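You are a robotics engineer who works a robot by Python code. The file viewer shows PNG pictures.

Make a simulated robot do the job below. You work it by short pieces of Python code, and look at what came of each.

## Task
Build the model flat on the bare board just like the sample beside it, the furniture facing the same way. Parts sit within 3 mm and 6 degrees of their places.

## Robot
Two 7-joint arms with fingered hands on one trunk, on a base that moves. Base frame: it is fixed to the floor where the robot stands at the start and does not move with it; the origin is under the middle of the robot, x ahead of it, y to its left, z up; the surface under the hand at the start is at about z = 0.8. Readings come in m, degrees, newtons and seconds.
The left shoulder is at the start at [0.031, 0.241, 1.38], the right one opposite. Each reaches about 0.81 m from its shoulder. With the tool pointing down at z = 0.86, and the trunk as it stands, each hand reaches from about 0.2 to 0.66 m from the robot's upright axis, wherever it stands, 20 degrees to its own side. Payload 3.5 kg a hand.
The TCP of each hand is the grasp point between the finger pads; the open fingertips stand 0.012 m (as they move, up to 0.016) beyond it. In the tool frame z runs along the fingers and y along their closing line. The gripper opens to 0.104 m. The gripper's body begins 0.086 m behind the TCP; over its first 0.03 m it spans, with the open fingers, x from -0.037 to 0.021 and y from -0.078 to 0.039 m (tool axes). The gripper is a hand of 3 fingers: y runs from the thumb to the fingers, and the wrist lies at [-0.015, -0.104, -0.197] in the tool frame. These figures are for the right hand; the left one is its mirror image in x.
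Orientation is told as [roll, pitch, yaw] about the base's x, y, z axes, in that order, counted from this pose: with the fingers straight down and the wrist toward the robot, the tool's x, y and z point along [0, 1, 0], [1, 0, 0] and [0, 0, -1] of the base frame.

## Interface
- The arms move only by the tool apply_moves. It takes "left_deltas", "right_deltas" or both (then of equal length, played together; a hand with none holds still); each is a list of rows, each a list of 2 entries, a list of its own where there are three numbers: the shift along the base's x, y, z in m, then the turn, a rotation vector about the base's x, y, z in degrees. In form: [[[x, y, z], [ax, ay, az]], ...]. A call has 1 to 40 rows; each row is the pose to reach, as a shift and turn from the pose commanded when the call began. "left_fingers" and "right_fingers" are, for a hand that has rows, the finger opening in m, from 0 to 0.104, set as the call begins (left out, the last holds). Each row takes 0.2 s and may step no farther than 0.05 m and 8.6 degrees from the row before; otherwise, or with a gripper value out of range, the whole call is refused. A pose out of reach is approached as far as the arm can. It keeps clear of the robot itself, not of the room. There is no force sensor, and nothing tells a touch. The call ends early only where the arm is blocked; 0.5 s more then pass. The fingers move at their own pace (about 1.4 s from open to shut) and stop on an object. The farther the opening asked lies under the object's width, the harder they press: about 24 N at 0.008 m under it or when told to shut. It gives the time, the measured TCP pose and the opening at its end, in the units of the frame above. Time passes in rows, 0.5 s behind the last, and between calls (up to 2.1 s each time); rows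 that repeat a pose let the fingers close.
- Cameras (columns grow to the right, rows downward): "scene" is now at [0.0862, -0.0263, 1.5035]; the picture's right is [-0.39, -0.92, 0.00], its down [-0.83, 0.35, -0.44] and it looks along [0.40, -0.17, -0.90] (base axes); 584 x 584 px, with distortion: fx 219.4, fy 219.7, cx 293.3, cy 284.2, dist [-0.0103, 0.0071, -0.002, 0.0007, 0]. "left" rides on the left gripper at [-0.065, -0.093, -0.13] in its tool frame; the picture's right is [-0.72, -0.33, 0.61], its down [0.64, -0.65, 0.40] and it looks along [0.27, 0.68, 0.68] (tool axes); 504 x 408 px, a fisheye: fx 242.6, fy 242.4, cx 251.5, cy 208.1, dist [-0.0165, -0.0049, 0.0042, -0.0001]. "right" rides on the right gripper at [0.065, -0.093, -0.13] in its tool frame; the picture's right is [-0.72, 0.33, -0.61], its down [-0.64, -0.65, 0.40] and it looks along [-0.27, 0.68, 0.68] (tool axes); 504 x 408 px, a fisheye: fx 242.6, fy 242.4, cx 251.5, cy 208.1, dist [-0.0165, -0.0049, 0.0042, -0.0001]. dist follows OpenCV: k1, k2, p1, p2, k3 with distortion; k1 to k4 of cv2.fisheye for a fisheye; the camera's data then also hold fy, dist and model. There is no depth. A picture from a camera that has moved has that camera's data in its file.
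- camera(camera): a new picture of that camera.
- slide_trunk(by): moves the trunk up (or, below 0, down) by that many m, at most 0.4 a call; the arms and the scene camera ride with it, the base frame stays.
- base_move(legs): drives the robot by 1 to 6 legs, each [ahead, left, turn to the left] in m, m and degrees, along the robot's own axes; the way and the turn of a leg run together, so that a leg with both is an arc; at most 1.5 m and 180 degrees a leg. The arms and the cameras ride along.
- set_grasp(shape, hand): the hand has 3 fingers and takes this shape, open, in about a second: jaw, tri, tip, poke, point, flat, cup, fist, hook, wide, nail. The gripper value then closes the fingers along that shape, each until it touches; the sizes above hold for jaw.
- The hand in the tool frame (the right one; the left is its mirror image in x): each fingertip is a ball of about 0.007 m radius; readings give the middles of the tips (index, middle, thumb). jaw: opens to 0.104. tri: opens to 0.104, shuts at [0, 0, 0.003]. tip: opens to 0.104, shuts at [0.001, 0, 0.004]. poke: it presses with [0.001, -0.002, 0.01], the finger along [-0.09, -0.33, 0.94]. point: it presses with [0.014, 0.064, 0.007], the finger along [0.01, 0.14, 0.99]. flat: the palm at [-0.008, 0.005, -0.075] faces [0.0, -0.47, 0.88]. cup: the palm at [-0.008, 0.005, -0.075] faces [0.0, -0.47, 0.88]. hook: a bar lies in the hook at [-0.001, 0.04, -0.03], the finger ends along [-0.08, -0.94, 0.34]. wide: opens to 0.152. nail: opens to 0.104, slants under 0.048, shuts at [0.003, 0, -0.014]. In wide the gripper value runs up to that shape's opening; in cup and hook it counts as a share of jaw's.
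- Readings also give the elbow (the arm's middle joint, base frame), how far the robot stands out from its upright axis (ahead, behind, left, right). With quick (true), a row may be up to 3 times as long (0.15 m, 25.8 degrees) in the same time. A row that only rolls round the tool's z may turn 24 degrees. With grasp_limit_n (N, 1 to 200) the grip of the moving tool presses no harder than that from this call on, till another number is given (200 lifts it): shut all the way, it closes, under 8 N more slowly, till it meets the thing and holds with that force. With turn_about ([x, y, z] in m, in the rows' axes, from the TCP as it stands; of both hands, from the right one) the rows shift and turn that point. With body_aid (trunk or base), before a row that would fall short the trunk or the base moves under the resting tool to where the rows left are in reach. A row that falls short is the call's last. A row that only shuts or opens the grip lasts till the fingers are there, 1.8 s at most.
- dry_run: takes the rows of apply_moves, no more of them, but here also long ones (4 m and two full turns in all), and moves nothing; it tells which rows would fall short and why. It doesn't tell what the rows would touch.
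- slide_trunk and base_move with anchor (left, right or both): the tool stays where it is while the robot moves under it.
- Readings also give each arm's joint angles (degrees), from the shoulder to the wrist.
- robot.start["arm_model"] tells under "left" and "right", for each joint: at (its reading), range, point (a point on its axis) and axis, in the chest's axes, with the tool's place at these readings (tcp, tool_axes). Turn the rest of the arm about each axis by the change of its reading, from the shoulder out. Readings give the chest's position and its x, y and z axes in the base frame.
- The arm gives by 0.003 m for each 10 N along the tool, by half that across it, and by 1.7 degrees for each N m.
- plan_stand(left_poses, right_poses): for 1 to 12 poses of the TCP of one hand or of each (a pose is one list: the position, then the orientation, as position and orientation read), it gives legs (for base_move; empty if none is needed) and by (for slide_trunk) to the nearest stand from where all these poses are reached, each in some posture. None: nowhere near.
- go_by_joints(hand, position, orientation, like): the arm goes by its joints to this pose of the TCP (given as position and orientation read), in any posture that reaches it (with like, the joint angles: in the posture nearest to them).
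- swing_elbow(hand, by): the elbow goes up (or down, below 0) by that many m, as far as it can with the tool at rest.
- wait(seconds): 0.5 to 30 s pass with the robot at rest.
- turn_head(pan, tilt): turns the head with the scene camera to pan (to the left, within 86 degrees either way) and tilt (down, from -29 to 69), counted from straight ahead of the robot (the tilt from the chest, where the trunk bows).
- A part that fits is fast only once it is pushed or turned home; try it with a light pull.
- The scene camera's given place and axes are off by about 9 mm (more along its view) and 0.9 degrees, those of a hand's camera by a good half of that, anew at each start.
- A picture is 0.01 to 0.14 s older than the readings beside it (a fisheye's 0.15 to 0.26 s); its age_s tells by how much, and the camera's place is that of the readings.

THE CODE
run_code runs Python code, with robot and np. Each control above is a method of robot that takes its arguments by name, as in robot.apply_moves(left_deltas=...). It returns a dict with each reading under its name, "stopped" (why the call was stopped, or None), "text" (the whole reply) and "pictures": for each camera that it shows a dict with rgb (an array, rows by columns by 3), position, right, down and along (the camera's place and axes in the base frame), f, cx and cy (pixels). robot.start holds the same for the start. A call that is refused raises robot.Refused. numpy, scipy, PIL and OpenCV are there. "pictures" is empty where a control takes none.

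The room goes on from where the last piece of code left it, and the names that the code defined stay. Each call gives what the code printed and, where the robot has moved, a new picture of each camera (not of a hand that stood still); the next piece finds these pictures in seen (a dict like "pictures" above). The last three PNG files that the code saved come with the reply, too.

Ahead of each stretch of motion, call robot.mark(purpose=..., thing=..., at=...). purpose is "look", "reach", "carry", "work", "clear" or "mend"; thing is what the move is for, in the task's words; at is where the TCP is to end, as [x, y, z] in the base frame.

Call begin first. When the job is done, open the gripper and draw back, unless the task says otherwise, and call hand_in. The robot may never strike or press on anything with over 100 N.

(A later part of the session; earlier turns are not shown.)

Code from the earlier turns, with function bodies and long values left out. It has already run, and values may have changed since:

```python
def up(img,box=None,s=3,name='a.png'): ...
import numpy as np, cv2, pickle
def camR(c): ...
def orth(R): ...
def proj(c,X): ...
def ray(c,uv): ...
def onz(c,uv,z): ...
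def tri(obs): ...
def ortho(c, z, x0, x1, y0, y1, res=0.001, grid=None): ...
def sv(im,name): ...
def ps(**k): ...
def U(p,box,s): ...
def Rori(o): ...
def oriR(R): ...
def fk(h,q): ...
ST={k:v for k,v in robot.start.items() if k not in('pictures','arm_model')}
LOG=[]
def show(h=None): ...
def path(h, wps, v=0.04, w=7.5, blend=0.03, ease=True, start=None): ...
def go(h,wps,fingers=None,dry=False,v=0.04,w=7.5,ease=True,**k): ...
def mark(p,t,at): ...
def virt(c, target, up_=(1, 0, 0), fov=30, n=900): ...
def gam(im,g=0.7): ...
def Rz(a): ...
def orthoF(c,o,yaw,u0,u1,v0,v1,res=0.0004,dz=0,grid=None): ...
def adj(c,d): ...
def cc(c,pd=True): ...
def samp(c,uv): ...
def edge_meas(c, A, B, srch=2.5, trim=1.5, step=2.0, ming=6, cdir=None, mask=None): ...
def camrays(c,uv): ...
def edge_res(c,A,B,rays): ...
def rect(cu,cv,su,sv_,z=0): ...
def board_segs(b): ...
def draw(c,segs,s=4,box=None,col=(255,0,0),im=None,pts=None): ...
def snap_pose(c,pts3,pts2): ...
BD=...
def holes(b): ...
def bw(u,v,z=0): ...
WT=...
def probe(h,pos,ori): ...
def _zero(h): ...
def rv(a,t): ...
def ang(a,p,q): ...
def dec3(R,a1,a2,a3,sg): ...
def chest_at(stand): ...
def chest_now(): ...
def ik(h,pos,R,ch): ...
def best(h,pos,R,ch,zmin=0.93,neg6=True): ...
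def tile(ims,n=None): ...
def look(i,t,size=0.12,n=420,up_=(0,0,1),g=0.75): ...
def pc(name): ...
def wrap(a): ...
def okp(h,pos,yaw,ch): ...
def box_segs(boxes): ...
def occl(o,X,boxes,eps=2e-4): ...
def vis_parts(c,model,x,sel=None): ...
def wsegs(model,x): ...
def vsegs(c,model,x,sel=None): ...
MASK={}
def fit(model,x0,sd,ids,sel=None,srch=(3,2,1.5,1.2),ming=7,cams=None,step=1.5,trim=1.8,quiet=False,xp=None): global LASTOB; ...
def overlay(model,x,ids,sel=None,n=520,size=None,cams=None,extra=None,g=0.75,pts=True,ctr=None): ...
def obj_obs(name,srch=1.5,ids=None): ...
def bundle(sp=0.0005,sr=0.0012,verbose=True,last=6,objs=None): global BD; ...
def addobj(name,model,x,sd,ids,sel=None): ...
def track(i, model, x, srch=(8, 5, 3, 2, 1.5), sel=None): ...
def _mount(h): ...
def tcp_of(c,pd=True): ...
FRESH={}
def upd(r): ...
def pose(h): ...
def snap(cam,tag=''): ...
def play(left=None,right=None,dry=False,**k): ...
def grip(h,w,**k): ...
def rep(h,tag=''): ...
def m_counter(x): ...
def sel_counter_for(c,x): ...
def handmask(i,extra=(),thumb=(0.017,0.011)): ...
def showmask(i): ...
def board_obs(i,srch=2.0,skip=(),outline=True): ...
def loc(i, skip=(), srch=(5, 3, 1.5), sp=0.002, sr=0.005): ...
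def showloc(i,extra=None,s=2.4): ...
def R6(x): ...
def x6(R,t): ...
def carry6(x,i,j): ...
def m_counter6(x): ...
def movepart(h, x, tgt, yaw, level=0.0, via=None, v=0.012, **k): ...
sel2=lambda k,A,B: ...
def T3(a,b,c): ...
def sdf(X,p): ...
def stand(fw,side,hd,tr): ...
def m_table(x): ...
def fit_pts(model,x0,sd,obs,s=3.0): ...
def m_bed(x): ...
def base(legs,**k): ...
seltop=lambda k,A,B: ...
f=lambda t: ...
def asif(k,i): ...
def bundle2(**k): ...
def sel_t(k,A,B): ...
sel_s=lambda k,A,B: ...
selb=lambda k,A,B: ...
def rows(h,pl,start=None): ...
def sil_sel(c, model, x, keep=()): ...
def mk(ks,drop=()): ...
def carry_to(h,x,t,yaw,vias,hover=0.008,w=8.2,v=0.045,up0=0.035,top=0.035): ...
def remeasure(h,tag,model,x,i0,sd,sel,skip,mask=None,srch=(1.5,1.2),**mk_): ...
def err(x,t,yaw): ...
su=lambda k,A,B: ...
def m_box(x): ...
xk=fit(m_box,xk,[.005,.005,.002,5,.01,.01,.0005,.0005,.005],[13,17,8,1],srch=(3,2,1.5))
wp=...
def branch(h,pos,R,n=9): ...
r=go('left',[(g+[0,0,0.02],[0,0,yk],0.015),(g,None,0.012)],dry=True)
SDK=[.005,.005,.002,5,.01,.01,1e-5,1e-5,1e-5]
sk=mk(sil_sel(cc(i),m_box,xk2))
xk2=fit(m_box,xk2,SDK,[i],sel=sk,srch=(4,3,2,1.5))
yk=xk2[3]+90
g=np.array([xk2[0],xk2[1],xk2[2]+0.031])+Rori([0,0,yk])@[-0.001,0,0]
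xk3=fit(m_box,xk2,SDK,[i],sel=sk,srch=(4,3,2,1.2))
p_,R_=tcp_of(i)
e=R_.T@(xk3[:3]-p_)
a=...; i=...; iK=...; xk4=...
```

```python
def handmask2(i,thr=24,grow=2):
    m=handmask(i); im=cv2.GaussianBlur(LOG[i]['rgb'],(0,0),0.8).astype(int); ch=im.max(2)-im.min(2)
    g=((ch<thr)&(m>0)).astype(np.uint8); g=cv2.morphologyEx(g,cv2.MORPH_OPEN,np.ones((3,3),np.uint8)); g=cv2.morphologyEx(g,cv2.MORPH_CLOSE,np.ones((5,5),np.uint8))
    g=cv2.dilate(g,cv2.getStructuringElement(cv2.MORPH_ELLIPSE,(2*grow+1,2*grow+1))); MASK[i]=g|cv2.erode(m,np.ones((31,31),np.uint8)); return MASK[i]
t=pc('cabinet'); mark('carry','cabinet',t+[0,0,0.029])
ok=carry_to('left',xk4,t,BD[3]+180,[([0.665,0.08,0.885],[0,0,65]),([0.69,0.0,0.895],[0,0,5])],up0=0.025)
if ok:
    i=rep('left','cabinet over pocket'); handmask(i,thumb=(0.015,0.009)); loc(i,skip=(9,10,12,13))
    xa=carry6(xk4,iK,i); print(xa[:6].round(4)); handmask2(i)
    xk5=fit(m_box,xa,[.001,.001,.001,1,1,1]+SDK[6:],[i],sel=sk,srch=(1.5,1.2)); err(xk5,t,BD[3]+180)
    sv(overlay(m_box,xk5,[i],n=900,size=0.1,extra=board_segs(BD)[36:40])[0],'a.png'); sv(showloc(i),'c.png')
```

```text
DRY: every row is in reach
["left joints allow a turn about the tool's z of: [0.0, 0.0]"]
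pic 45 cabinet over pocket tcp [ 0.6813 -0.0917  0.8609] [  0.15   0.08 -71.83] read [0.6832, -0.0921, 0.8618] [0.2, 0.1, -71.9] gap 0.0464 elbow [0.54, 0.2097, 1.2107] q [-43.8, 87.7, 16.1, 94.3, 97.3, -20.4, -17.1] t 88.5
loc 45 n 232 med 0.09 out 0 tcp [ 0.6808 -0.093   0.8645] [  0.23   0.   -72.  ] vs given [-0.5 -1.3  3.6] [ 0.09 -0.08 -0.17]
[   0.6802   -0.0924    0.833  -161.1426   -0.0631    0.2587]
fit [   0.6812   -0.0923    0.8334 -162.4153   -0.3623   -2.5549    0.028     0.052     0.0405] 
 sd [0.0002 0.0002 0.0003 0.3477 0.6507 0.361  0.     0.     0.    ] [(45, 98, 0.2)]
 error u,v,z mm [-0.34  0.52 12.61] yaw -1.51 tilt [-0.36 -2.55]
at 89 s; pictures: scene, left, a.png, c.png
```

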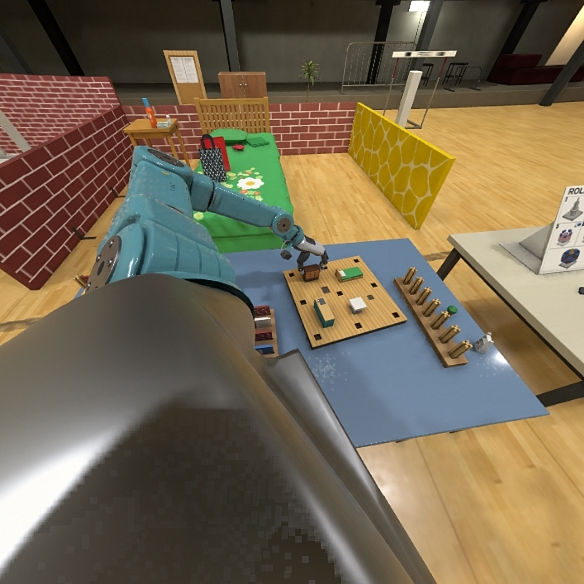

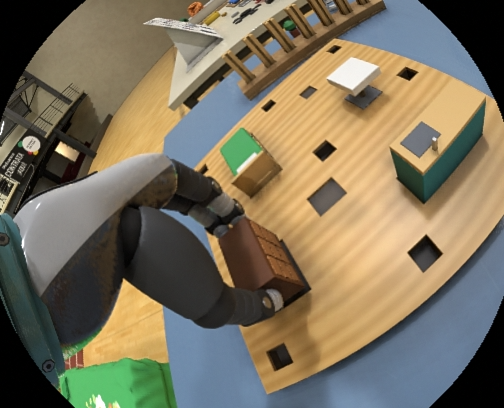

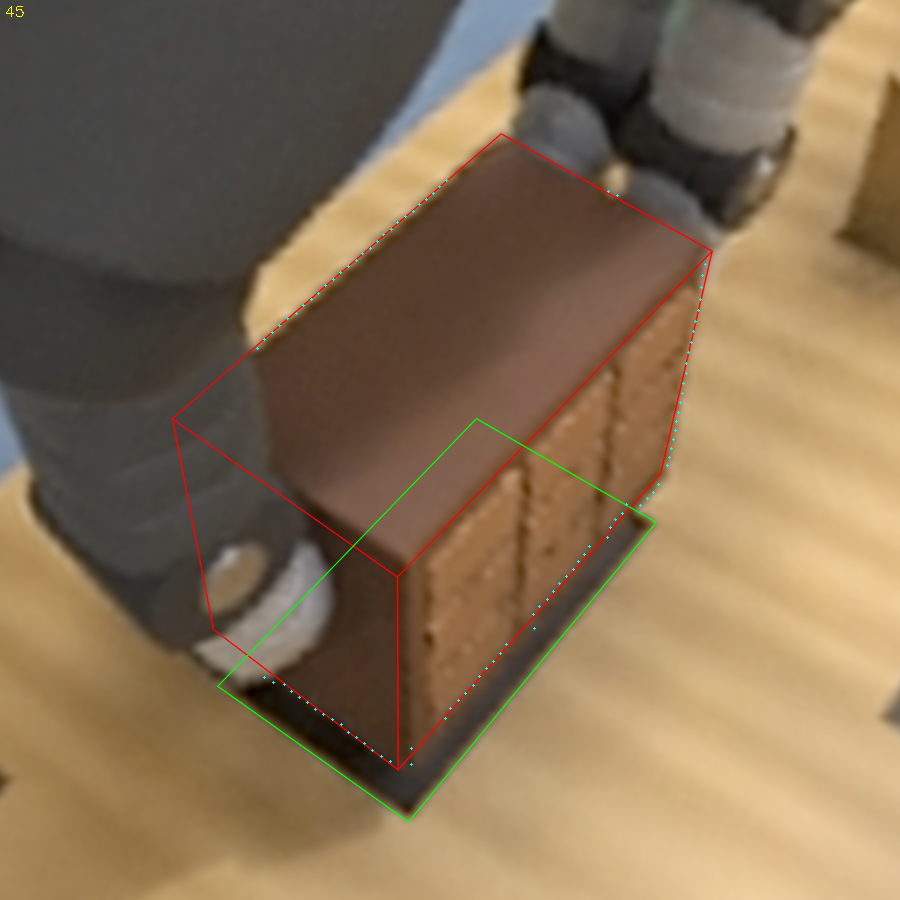

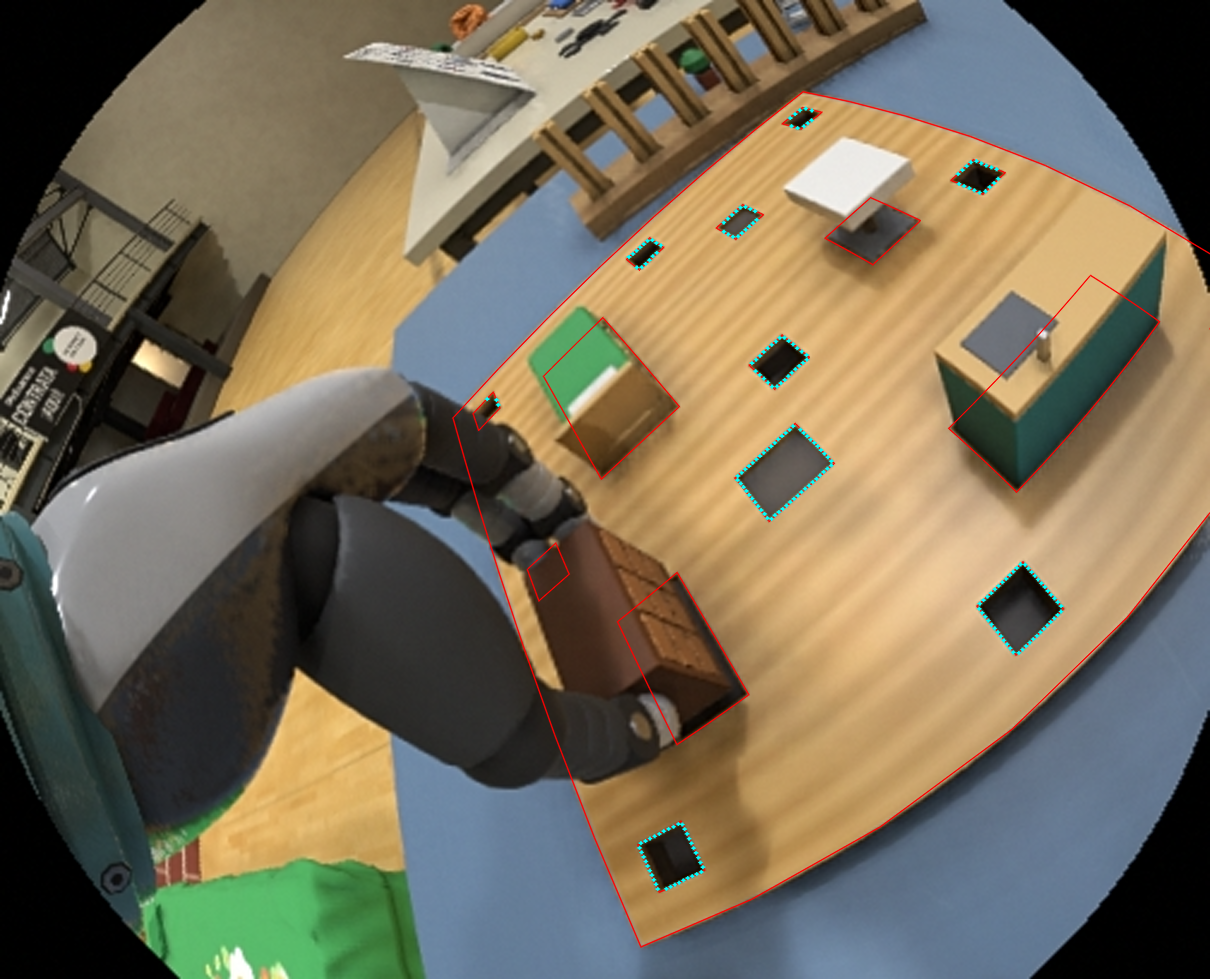

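```python
S_=box_segs(m_box(xa)[2])
def sel_k(k,A,B):
    m=(A+B)/2
    if m[0]>0.013 and m[2]<0.001: return False
    return True
handmask2(44); handmask2(43)
z44=fit(m_box,xa,[.001,.001,.001,1,.3,.3]+SDK[6:],None,cams=[asif(44,45)],sel=sk,srch=(1.5,1.0),ming=4)
a=overlay(m_box,z44,None,cams=[asif(44,45)],n=700,size=0.085,g=0.5)
z45=fit(m_box,z44,[.001,.001,.001,1,1,1]+SDK[6:],[45],sel=sel_k,srch=(1.0,0.8),ming=3)
a+=overlay(m_box,z45,[45],n=700,size=0.085,g=0.5)
sv(tile(a),'a.png')
ctr=xa[:3]+[0,0,0.02]; fo=np.degrees(2*np.arctan(0.085/2/np.linalg.norm(ctr-cc(45)['position'])))
sv(tile([gam(virt(c_,ctr,(0.01,0,1),fo,700)['rgb'],0.45) for c_ in (asif(44,45),cc(45))]),'b.png')
err(z44,t,BD[3]+180); err(z45,t,BD[3]+180)
```

```text
fit [   0.6802   -0.0923    0.8331 -161.1327   -0.0615    0.3431    0.028     0.052     0.0405] 
 sd [0.0002 0.0002 0.0004 0.2255 0.288  0.2451 0.     0.     0.    ] [(44, 65, 0.09)]
fit [   0.6794   -0.0923    0.8334 -161.0341    0.4244    0.935     0.028     0.052     0.0405] 
 sd [0.0002 0.0001 0.0002 0.1006 0.1365 0.1618 0.     0.     0.    ] [(45, 138, 0.1)]
 error u,v,z mm [-1.31  0.76 12.3 ] yaw -0.23 tilt [-0.06  0.34]
 error u,v,z mm [-2.02  1.09 12.6 ] yaw -0.13 tilt [0.42 0.94]
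at 89 s; pictures: a.png, b.png
```

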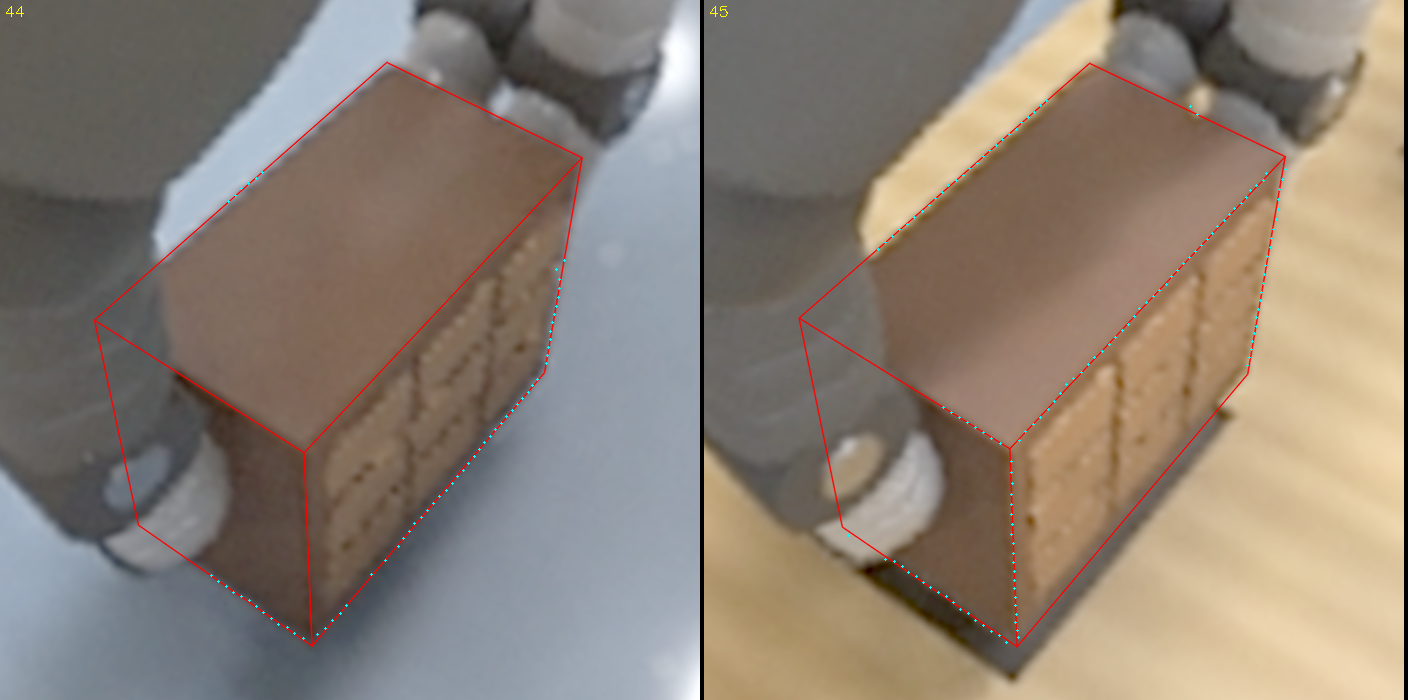

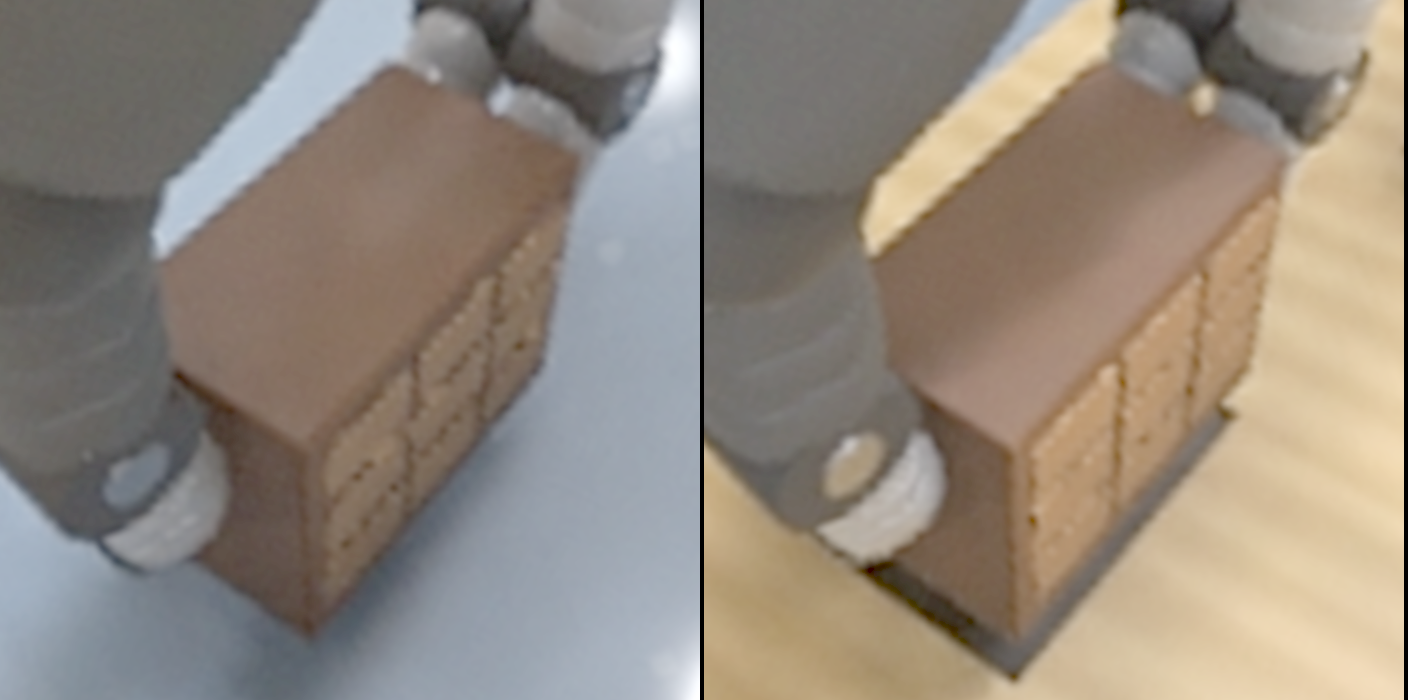

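```python
zk=0.35*z44+0.65*z45; FRESH['left']=45
movepart('left',zk,t+[0,0,0.0018],BD[3]+180,level=0.5,v=0.005,ease=False)
i=rep('left','cabinet at rim'); handmask(i,thumb=(0.015,0.009)); loc(i,skip=(9,10,12,13)); handmask2(i)
xa=carry6(zk,45,i); e=err(xa,t,BD[3]+180)
sel_up=lambda k,A,B:max(A[2],B[2])>0.001
zf=fit(m_box,xa,[.001,.001,.0003,1,.5,.5]+SDK[6:],[i],sel=sel_up,srch=(1.0,0.8),ming=3); err(zf,t,BD[3]+180)
a=overlay(m_box,xa,[i],n=650,size=0.085,g=0.5,extra=board_segs(BD)[36:40],pts=False)+[look(i,xa[:3]+[0,0,0.02],0.085,650,g=0.5)['rgb']]
if np.abs(e[:2]).max()<0.0006:
    i0=i
    movepart('left',xa,t+[0,0,-0.0035],BD[3]+180,v=0.003,ease=False)
    i=rep('left','cabinet in'); handmask(i,thumb=(0.015,0.009)); loc(i,skip=(9,10,12,13)); handmask2(i)
    xa=carry6(xa,i0,i); e=err(xa,t,BD[3]+180)
    zf=fit(m_box,xa,[.001,.001,.001,1,.5,.5]+SDK[6:],[i],sel=sel_up,srch=(1.0,0.8),ming=3); err(zf,t,BD[3]+180)
    a+=overlay(m_box,xa,[i],n=650,size=0.085,g=0.5,extra=board_segs(BD)[36:40],pts=False)+[look(i,xa[:3]+[0,0,0.02],0.085,650,g=0.5)['rgb']]
sv(tile(a,2),'a.png')
```

```text
["left joints allow a turn about the tool's z of: [0.0, 0.0]"]
pic 46 cabinet at rim tcp [ 0.6845 -0.0926  0.851 ] [  0.6   -0.04 -71.89] read [0.6826, -0.0928, 0.852] [0.7, 0.0, -71.9] gap 0.0464 elbow [0.5505, 0.1897, 1.2345] q [-48.2, 93.9, 12.8, 92.6, 108.2, -12.4, -23.0] t 89.5
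loc 46 n 240 med 0.10 out 1 tcp [ 0.6829 -0.0924  0.8518] [  0.36  -0.12 -71.89] vs given [-1.7  0.3  0.9] [-0.23 -0.08 -0.  ]
 error u,v,z mm [ 0.43  0.84 -0.23] yaw -0.05 tilt [0.18 0.57]
fit [   0.6818   -0.0921    0.8205 -160.9787   -0.0237    0.7035    0.028     0.052     0.0405] 
 sd [0.0003 0.0003 0.0002 0.1393 0.2043 0.2563 0.     0.     0.    ] [(46, 119, 0.09)]
 error u,v,z mm [ 0.29  0.43 -0.24] yaw -0.07 tilt [-0.02  0.7 ]
at 89 s; pictures: scene, left, a.png
```

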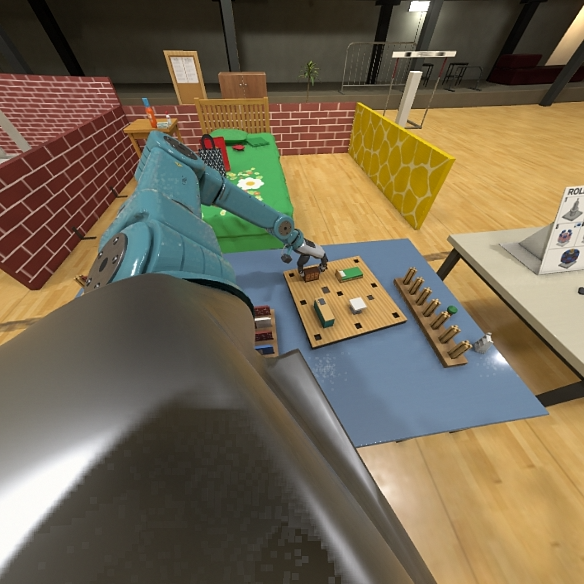

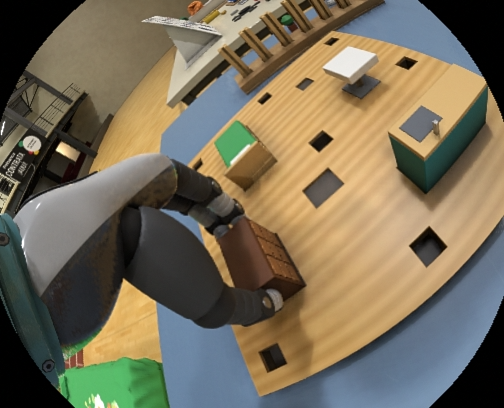

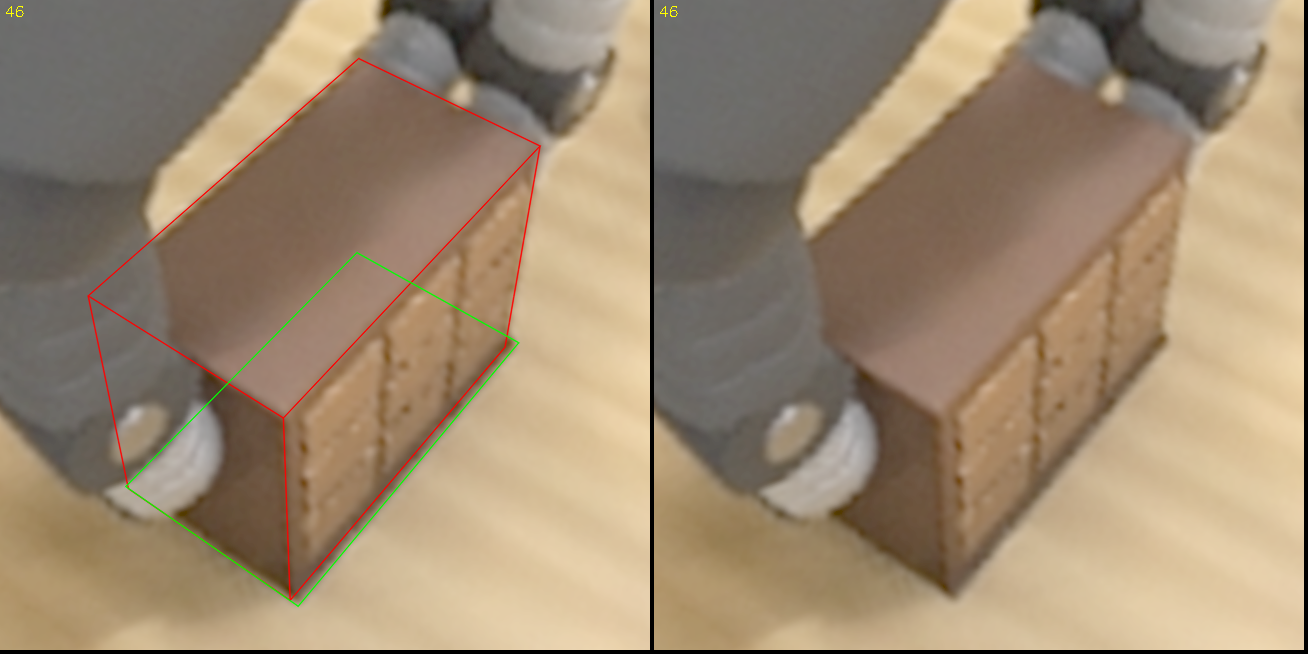

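```python
zk=(xa+zf)/2; i0=i
movepart('left',zk,t+[0,0,-0.003],BD[3]+180,via=[t+[0,0,-0.0004]],v=0.0015,ease=False)
i=rep('left','cabinet in'); handmask(i,thumb=(0.015,0.009)); loc(i,skip=(9,10,12,13)); handmask2(i)
xa=carry6(zk,i0,i); e=err(xa,t,BD[3]+180)
zf=fit(m_box,xa,[.001,.001,.001,1,.5,.5]+SDK[6:],[i],sel=sel_up,srch=(1.0,0.8),ming=3); err(zf,t,BD[3]+180)
a=overlay(m_box,xa,[i],n=650,size=0.085,g=0.5,extra=board_segs(BD)[36:40],pts=False)+[look(i,xa[:3]+[0,0,0.02],0.085,650,g=0.5)['rgb']]
sv(tile(a,2),'a.png')
sv(tile([look(k,[0.445,-0.565,0.83],0.1,420,g=1)['rgb'] for k in(23,30,2)]+[look(k,[0.545,-0.52,0.825],0.09,420)['rgb'] for k in(25,17,37)],3),'b.png')
sv(tile([look(k,[0.50,-0.455,0.85],0.16,700)['rgb'] for k in(25,30)]),'c.png')
```

```text
["left joints allow a turn about the tool's z of: [0.0, 0.0]"]
pic 47 cabinet in tcp [ 0.6836 -0.0938  0.8472] [  0.58  -0.03 -71.74] read [0.6829, -0.0933, 0.849] [0.7, 0.0, -71.8] gap 0.0464 elbow [0.5525, 0.1825, 1.2356] q [-50.9, 95.0, 14.3, 92.1, 111.2, -11.2, -25.0] t 90.3
loc 47 n 244 med 0.11 out 0 tcp [ 0.683  -0.0937  0.8491] [  0.66  -0.19 -71.89] vs given [-0.7  0.1  1.9] [ 0.09 -0.16 -0.16]
 error u,v,z mm [ 0.18 -0.68 -2.91] yaw -0.07 tilt [0.1  0.33]
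fit [   0.682    -0.0933    0.8182 -160.9127    0.0097    0.3831    0.028     0.052     0.0405] 
 sd [0.0004 0.0003 0.0003 0.1645 0.2423 0.2981 0.     0.     0.    ] [(47, 117, 0.11)]
 error u,v,z mm [ 0.08 -0.7  -2.62] yaw -0.01 tilt [0.01 0.38]
at 90 s; pictures: scene, a.png, b.png, c.png
```

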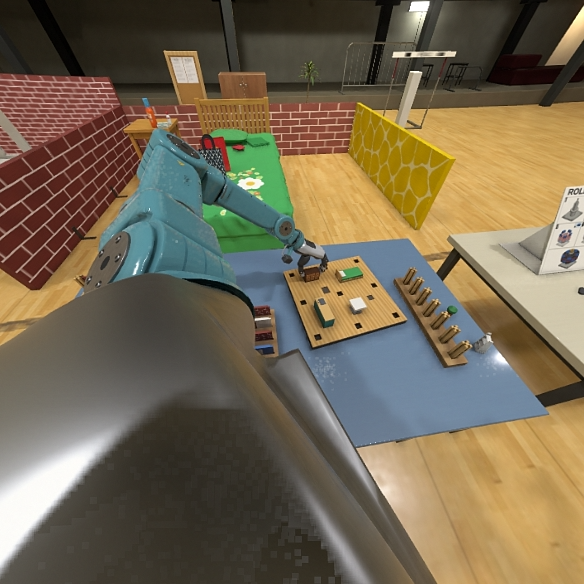

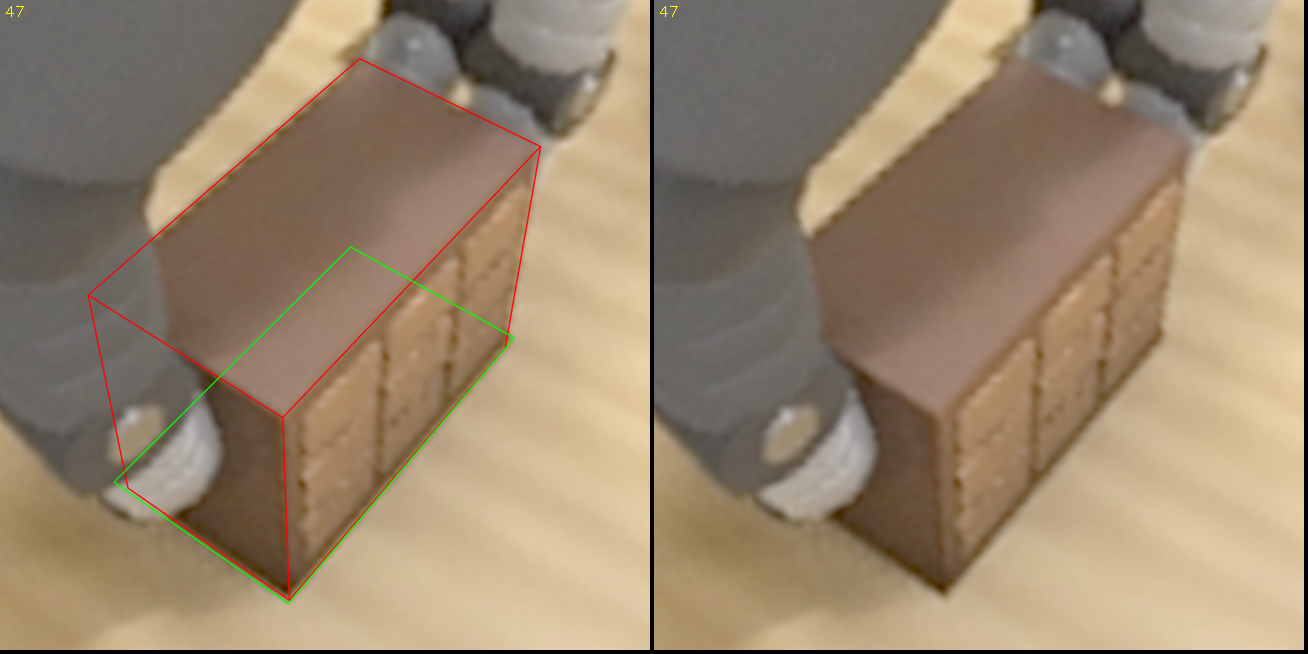

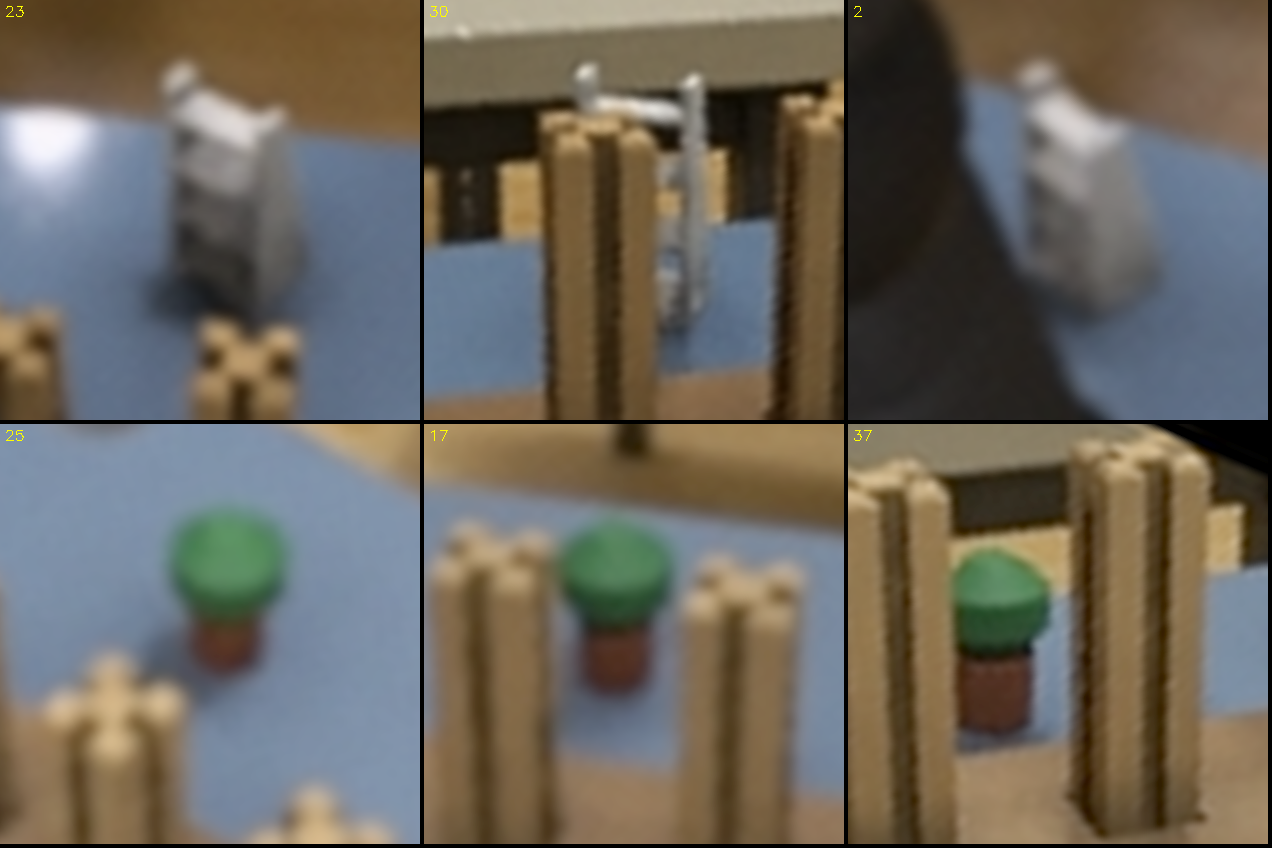

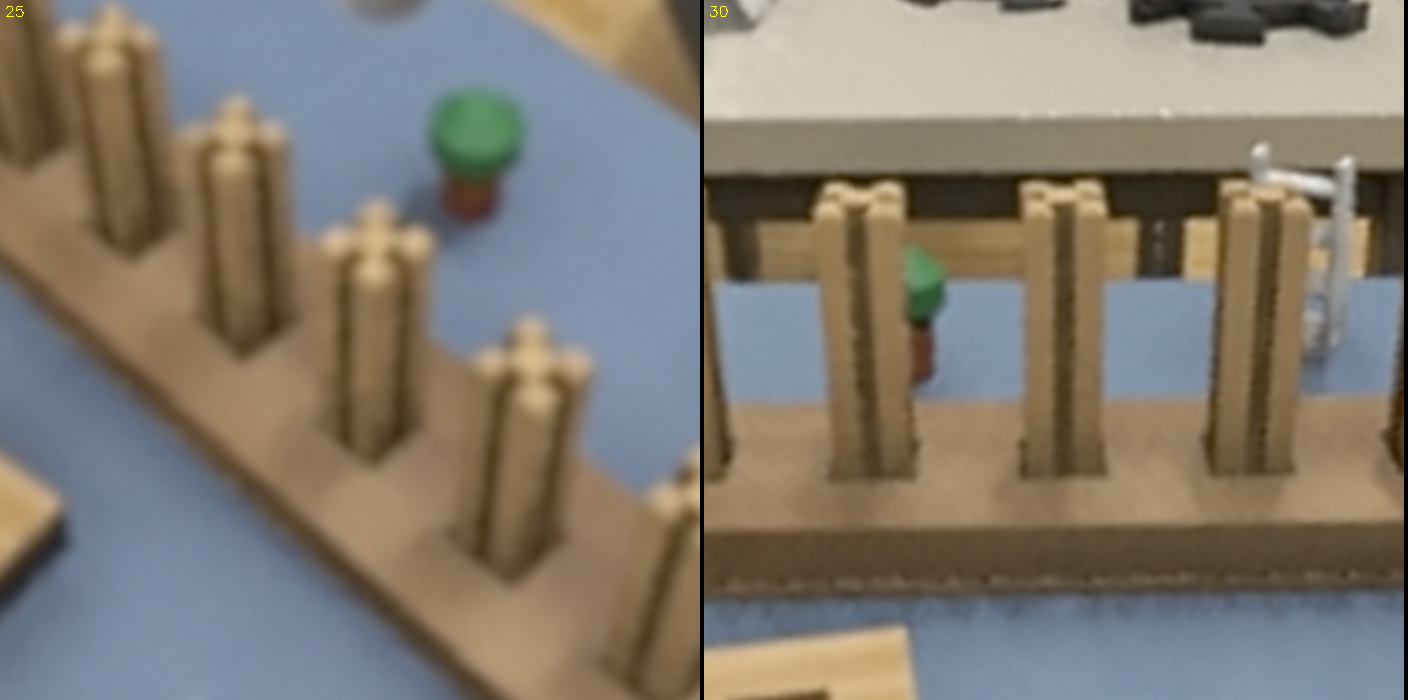

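```python
V={k:look(k,[0.445,-0.565,0.83],0.1,420,g=1) for k in(23,30,2)}
A,e=tri([(V[23],np.array([181,77.])),(V[2],np.array([189,74.])),(V[30],np.array([163,70.]))]); print(A.round(4),e)
B,e=tri([(V[23],np.array([272,120.])),(V[2],np.array([269,128.])),(V[30],np.array([268,80.]))]); print(B.round(4),e)
print('width dir',np.degrees(np.arctan2(*(A-B)[1::-1])),np.linalg.norm(A-B))
print('near plate foot',onz(V[23],[(258,315),(303,262)],0.8).round(4),onz(V[2],[(1105-848,315),(1160-848,272)],0.8).round(4))
V={k:look(k,[0.545,-0.52,0.825],0.09,420) for k in(25,17,37)}
print('plant',tri([(V[25],np.array([228,565-424.])),(V[17],np.array([617-424,575-424.])),(V[37],np.array([995-848,600-424.]))]))
def m_post(x): # pose6 at the foot, w, groove, length
    w,g,L=x[6:9]; h=w/2; a=g/2; c=x[9]/2
    bx=[([-c,-c,0],[c,c,L])]
    for sx in(1,-1):
        for sy in(1,-1):
            xs=sorted([sx*a,sx*h]); ys=sorted([sy*a,sy*h]); bx.append(([xs[0],ys[0],0],[xs[1],ys[1],L]))
    return R6(x),np.array(x[:3]),bx
sv(tile([look(3,[0.362,0.452,0.89],0.04,500,up_=(1,0.16,0))['rgb'],look(3,[0.49,0.50,0.89],0.04,500,up_=(1,0.16,0))['rgb'],look(19,[0.615,0.525,0.885],0.04,500,up_=(1,0.16,0))['rgb']]),'a.png')
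sv(ortho(cc(19),0.885,0.45,0.70,0.34,0.62,0.00025,0.02),'b.png')
sv(ortho(cc(3),0.885,0.30,0.70,0.32,0.70,0.0004,0.02),'c.png')
```

```text
[ 0.4554 -0.5734  0.8622] [array([-3.2, -0.6]), array([2. , 0.7]), array([ 1.2, -0.1])]
[ 0.4312 -0.5683  0.861 ] [array([-0.1, -3.7]), array([-0.4,  3.4]), array([-0. ,  0.4])]
width dir -11.927772745568662 0.024736313128099714
near plate foot [[ 0.4315 -0.5622  0.8   ]
 [ 0.4259 -0.5829  0.8   ]] [[ 0.4311 -0.5649  0.8   ]
 [ 0.4268 -0.5842  0.8   ]]
plant (array([ 0.55612154, -0.53477378,  0.82788297]), [array([ 1.6, -0.2]), array([-2.3,  0.6]), array([ 1. , -0.4])])
at 90 s; pictures: a.png, b.png, c.png
```

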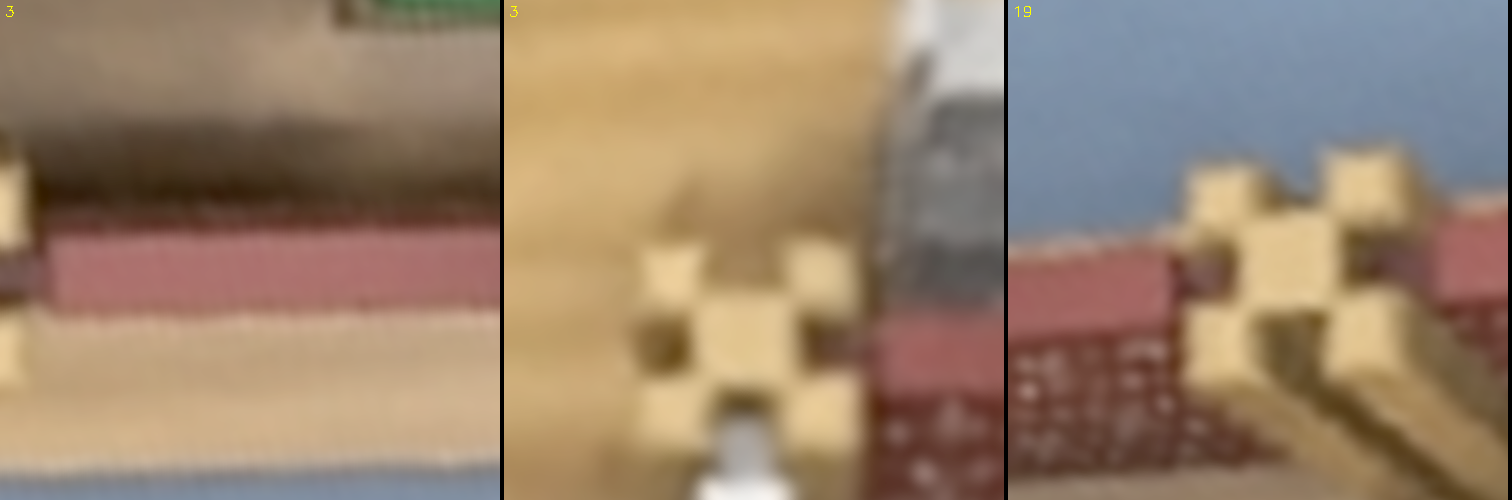

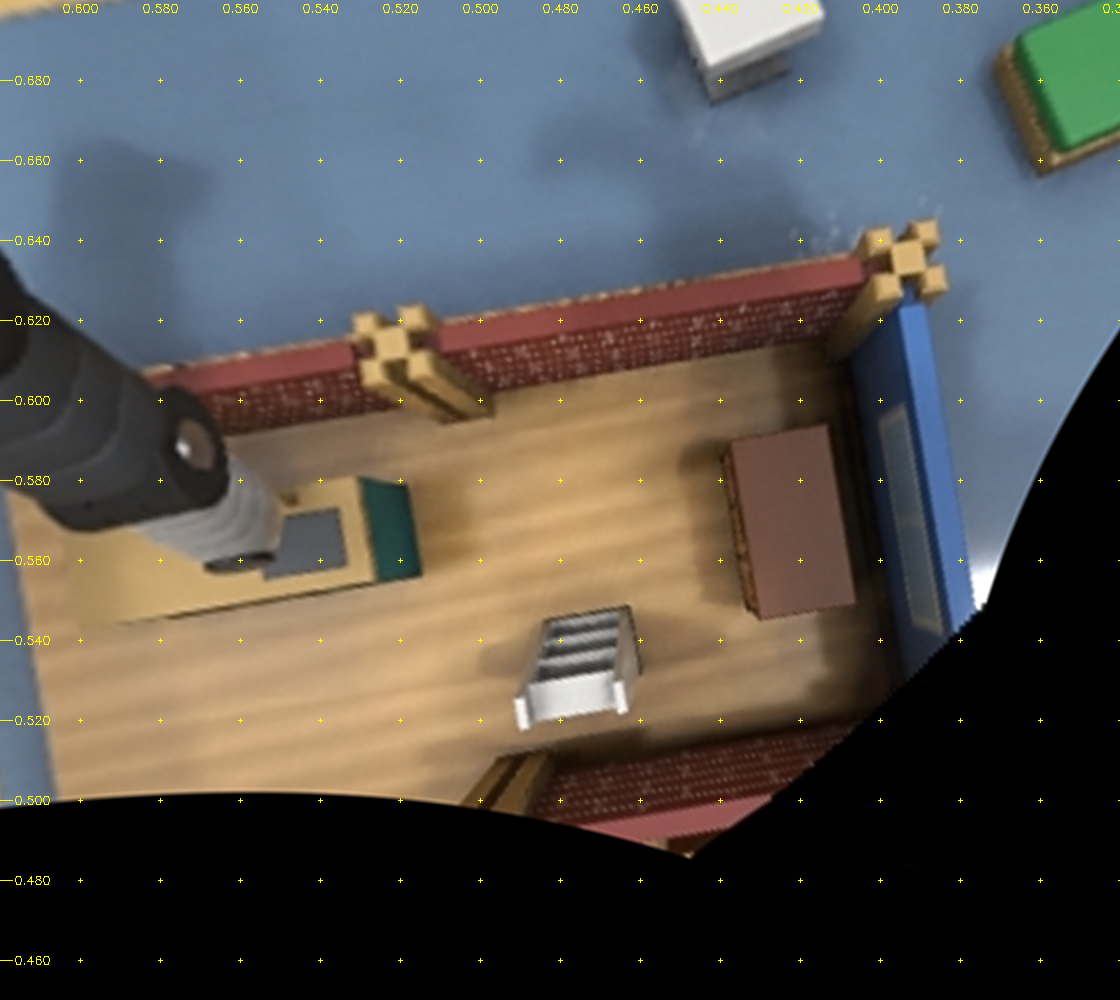

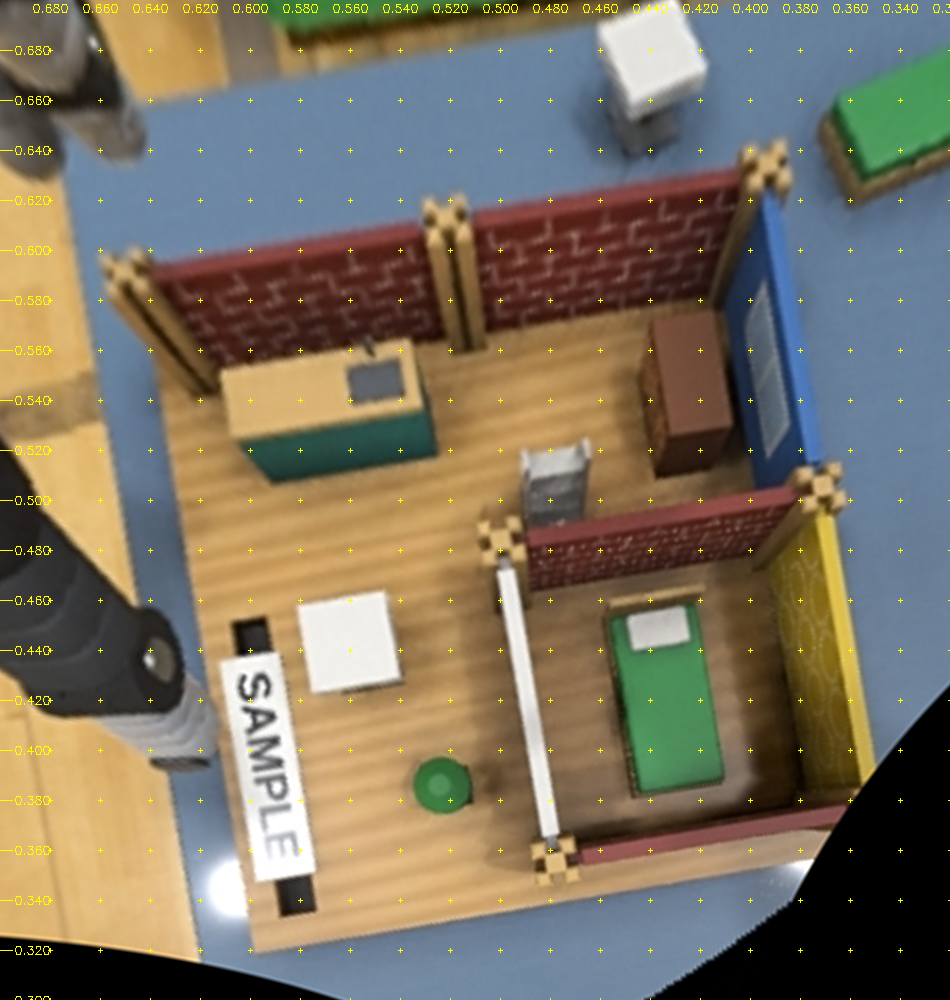

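```python
HO=[(1,1),(1,0),(1,-1),(0,1),(0,0),(0,-1),(-1,1)]
def hole(i,j): return bw(i*BD[4],j*BD[4])
p=BD[4]
def sets(h):
    S={}
    S['posts-80']=[([0.425,-0.475,0.875],-80),([0.69,-0.43,0.875],-80)]+[(hole(*k)+[0,0,0.06],-71) for k in HO]
    S['posts-80/19']=[([0.425,-0.475,0.875],-80),([0.69,-0.43,0.875],-80)]+[(hole(*k)+[0,0,0.06],19) for k in HO]
    S['posts100/109']=[([0.425,-0.475,0.875],100),([0.69,-0.43,0.875],100)]+[(hole(*k)+[0,0,0.06],109) for k in HO]
    S['posts100/19']=[([0.425,-0.475,0.875],100),([0.69,-0.43,0.875],100)]+[(hole(*k)+[0,0,0.06],19) for k in HO]
    S['walls']=[([0.275,0.06,0.86],10),([0.275,0.06,0.92],10),([0.535,0.10,0.86],10)]+[(bw(u,v)+[0,0,z],y if h=='left' else (109 if y<0 else y)) for u,v,y in WT.values() for z in(0.055,0.125)]
    S['ladA']=[([0.443,-0.573,0.85],-12),(pc('shelf')+[0,0,0.05],-161)]
    S['ladB']=[([0.443,-0.573,0.85],168),(pc('shelf')+[0,0,0.05],19)]
    S['plant']=[([0.556,-0.535,0.828],-80),(pc('plant')+[0,0,0.028],-71)]
    return S
out=[]
for h in('left','right'):
  S=sets(h)
  for side in np.arange(-0.45,-0.04,0.05):
    for hd in((-60,-45,-30,-15,0) if h=='left' else (-30,-15,0,15,30,45,60)):
        ch=chest_at(stand(0.04,side,hd,-0.14))
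        out.append((h,round(side,2),hd,{k:int(min(okp(h,a,b,ch) for a,b in v)) for k,v in S.items()}))
for key in('posts-80','posts-80/19','posts100/109','posts100/19','walls','ladA','ladB'):
    print(key)
    for o in sorted(out,key=lambda o:-o[3][key])[:5]: print('  ',o[0],o[1],o[2],o[3])
```

```text
posts-80
   left -0.4 -15 {'posts-80': 16, 'posts-80/19': -99, 'posts100/109': -99, 'posts100/19': -99, 'walls': 6, 'ladA': 18, 'ladB': 0, 'plant': 41}
   left -0.45 -15 {'posts-80': 13, 'posts-80/19': -99, 'posts100/109': -99, 'posts100/19': -99, 'walls': 16, 'ladA': 21, 'ladB': 17, 'plant': 39}
   left -0.4 -30 {'posts-80': 8, 'posts-80/19': -99, 'posts100/109': 1, 'posts100/19': -99, 'walls': 5, 'ladA': 24, 'ladB': 15, 'plant': 29}
   left -0.35 -30 {'posts-80': 8, 'posts-80/19': -99, 'posts100/109': -99, 'posts100/19': -99, 'walls': 0, 'ladA': 22, 'ladB': 16, 'plant': 31}
   left -0.35 -15 {'posts-80': 7, 'posts-80/19': -99, 'posts100/109': -99, 'posts100/19': -99, 'walls': -99, 'ladA': 11, 'ladB': -99, 'plant': 32}
posts-80/19
   right -0.1 15 {'posts-80': -99, 'posts-80/19': 10, 'posts100/109': -99, 'posts100/19': -99, 'walls': -99, 'ladA': -99, 'ladB': 30, 'plant': 23}
   right -0.15 15 {'posts-80': -99, 'posts-80/19': 7, 'posts100/109': -99, 'posts100/19': -99, 'walls': -99, 'ladA': -99, 'ladB': 29, 'plant': 19}
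   right -0.05 15 {'posts-80': -99, 'posts-80/19': 7, 'posts100/109': -99, 'posts100/19': -99, 'walls': -99, 'ladA': -99, 'ladB': 28, 'plant': 27}
   left -0.45 0 {'posts-80': -99, 'posts-80/19': 2, 'posts100/109': -99, 'posts100/19': -99, 'walls': 10, 'ladA': -99, 'ladB': -99, 'plant': 30}
   right -0.2 15 {'posts-80': -99, 'posts-80/19': 2, 'posts100/109': -99, 'posts100/19': 6, 'walls': -99, 'ladA': -99, 'ladB': 26, 'plant': 17}
posts100/109
   right -0.25 45 {'posts-80': -99, 'posts-80/19': -99, 'posts100/109': 16, 'posts100/19': 8, 'walls': 7, 'ladA': 9, 'ladB': 25, 'plant': 4}
   right -0.3 60 {'posts-80': -99, 'posts-80/19': -99, 'posts100/109': 10, 'posts100/19': 5, 'walls': 2, 'ladA': 5, 'ladB': 18, 'plant': 5}
   right -0.3 45 {'posts-80': -99, 'posts-80/19': -99, 'posts100/109': 9, 'posts100/19': 9, 'walls': 3, 'ladA': 2, 'ladB': 27, 'plant': 1}
   right -0.2 45 {'posts-80': -99, 'posts-80/19': -99, 'posts100/109': 7, 'posts100/19': 1, 'walls': 9, 'ladA': 16, 'ladB': 21, 'plant': 7}
   right -0.35 60 {'posts-80': -99, 'posts-80/19': -99, 'posts100/109': 6, 'posts100/19': 6, 'walls': 4, 'ladA': -1, 'ladB': 22, 'plant': 3}
posts100/19
   right -0.25 30 {'posts-80': -99, 'posts-80/19': -99, 'posts100/109': -99, 'posts100/19': 16, 'walls': -1, 'ladA': -99, 'ladB': 29, 'plant': 7}
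   right -0.2 30 {'posts-80': -99, 'posts-80/19': -99, 'posts100/109': -99, 'posts100/19': 12, 'walls': 2, 'ladA': -1, 'ladB': 30, 'plant': 10}
   right -0.3 30 {'posts-80': -99, 'posts-80/19': -99, 'posts100/109': -99, 'posts100/19': 10, 'walls': -99, 'ladA': -99, 'ladB': 29, 'plant': 6}
   right -0.3 45 {'posts-80': -99, 'posts-80/19': -99, 'posts100/109': 9, 'posts100/19': 9, 'walls': 3, 'ladA': 2, 'ladB': 27, 'plant': 1}
   right -0.25 45 {'posts-80': -99, 'posts-80/19': -99, 'posts100/109': 16, 'posts100/19': 8, 'walls': 7, 'ladA': 9, 'ladB': 25, 'plant': 4}
walls
   left -0.45 -15 {'posts-80': 13, 'posts-80/19': -99, 'posts100/109': -99, 'posts100/19': -99, 'walls': 16, 'ladA': 21, 'ladB': 17, 'plant': 39}
   left -0.45 0 {'posts-80': -99, 'posts-80/19': 2, 'posts100/109': -99, 'posts100/19': -99, 'walls': 10, 'ladA': -99, 'ladB': -99, 'plant': 30}
   right -0.2 45 {'posts-80': -99, 'posts-80/19': -99, 'posts100/109': 7, 'posts100/19': 1, 'walls': 9, 'ladA': 16, 'ladB': 21, 'plant': 7}
   left -0.45 -30 {'posts-80': 1, 'posts-80/19': -99, 'posts100/109': 2, 'posts100/19': -99, 'walls': 7, 'ladA': 21, 'ladB': 16, 'plant': 29}
   right -0.25 45 {'posts-80': -99, 'posts-80/19': -99, 'posts100/109': 16, 'posts100/19': 8, 'walls': 7, 'ladA': 9, 'ladB': 25, 'plant': 4}
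ladA
   left -0.15 -60 {'posts-80': -99, 'posts-80/19': -99, 'posts100/109': -99, 'posts100/19': -99, 'walls': -99, 'ladA': 31, 'ladB': -99, 'plant': 28}
   left -0.2 -60 {'posts-80': -99, 'posts-80/19': -99, 'posts100/109': -99, 'posts100/19': -99, 'walls': 2, 'ladA': 30, 'ladB': 3, 'plant': 24}
   right -0.05 60 {'posts-80': -99, 'posts-80/19': -99, 'posts100/109': -99, 'posts100/19': -99, 'walls': -99, 'ladA': 29, 'ladB': 8, 'plant': 24}
   right -0.1 60 {'posts-80': 1, 'posts-80/19': -99, 'posts100/109': -99, 'posts100/19': -99, 'walls': 4, 'ladA': 28, 'ladB': 13, 'plant': 20}
   right -0.15 60 {'posts-80': 0, 'posts-80/19': -99, 'posts100/109': 4, 'posts100/19': -99, 'walls': 1, 'ladA': 27, 'ladB': 12, 'plant': 18}
ladB
   right -0.3 15 {'posts-80': -99, 'posts-80/19': -99, 'posts100/109': -99, 'posts100/19': -99, 'walls': -99, 'ladA': -99, 'ladB': 33, 'plant': 13}
   right -0.25 15 {'posts-80': -99, 'posts-80/19': -1, 'posts100/109': -99, 'posts100/19': -1, 'walls': -99, 'ladA': -99, 'ladB': 32, 'plant': 16}
   right -0.2 30 {'posts-80': -99, 'posts-80/19': -99, 'posts100/109': -99, 'posts100/19': 12, 'walls': 2, 'ladA': -1, 'ladB': 30, 'plant': 10}
   right -0.15 30 {'posts-80': -99, 'posts-80/19': 0, 'posts100/109': -99, 'posts100/19': 5, 'walls': 6, 'ladA': 13, 'ladB': 30, 'plant': 14}
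   right -0.1 15 {'posts-80': -99, 'posts-80/19': 10, 'posts100/109': -99, 'posts100/19': -99, 'walls': -99, 'ladA': -99, 'ladB': 30, 'plant': 23}
at 90 s; pictures: none, as the robot has not moved
```

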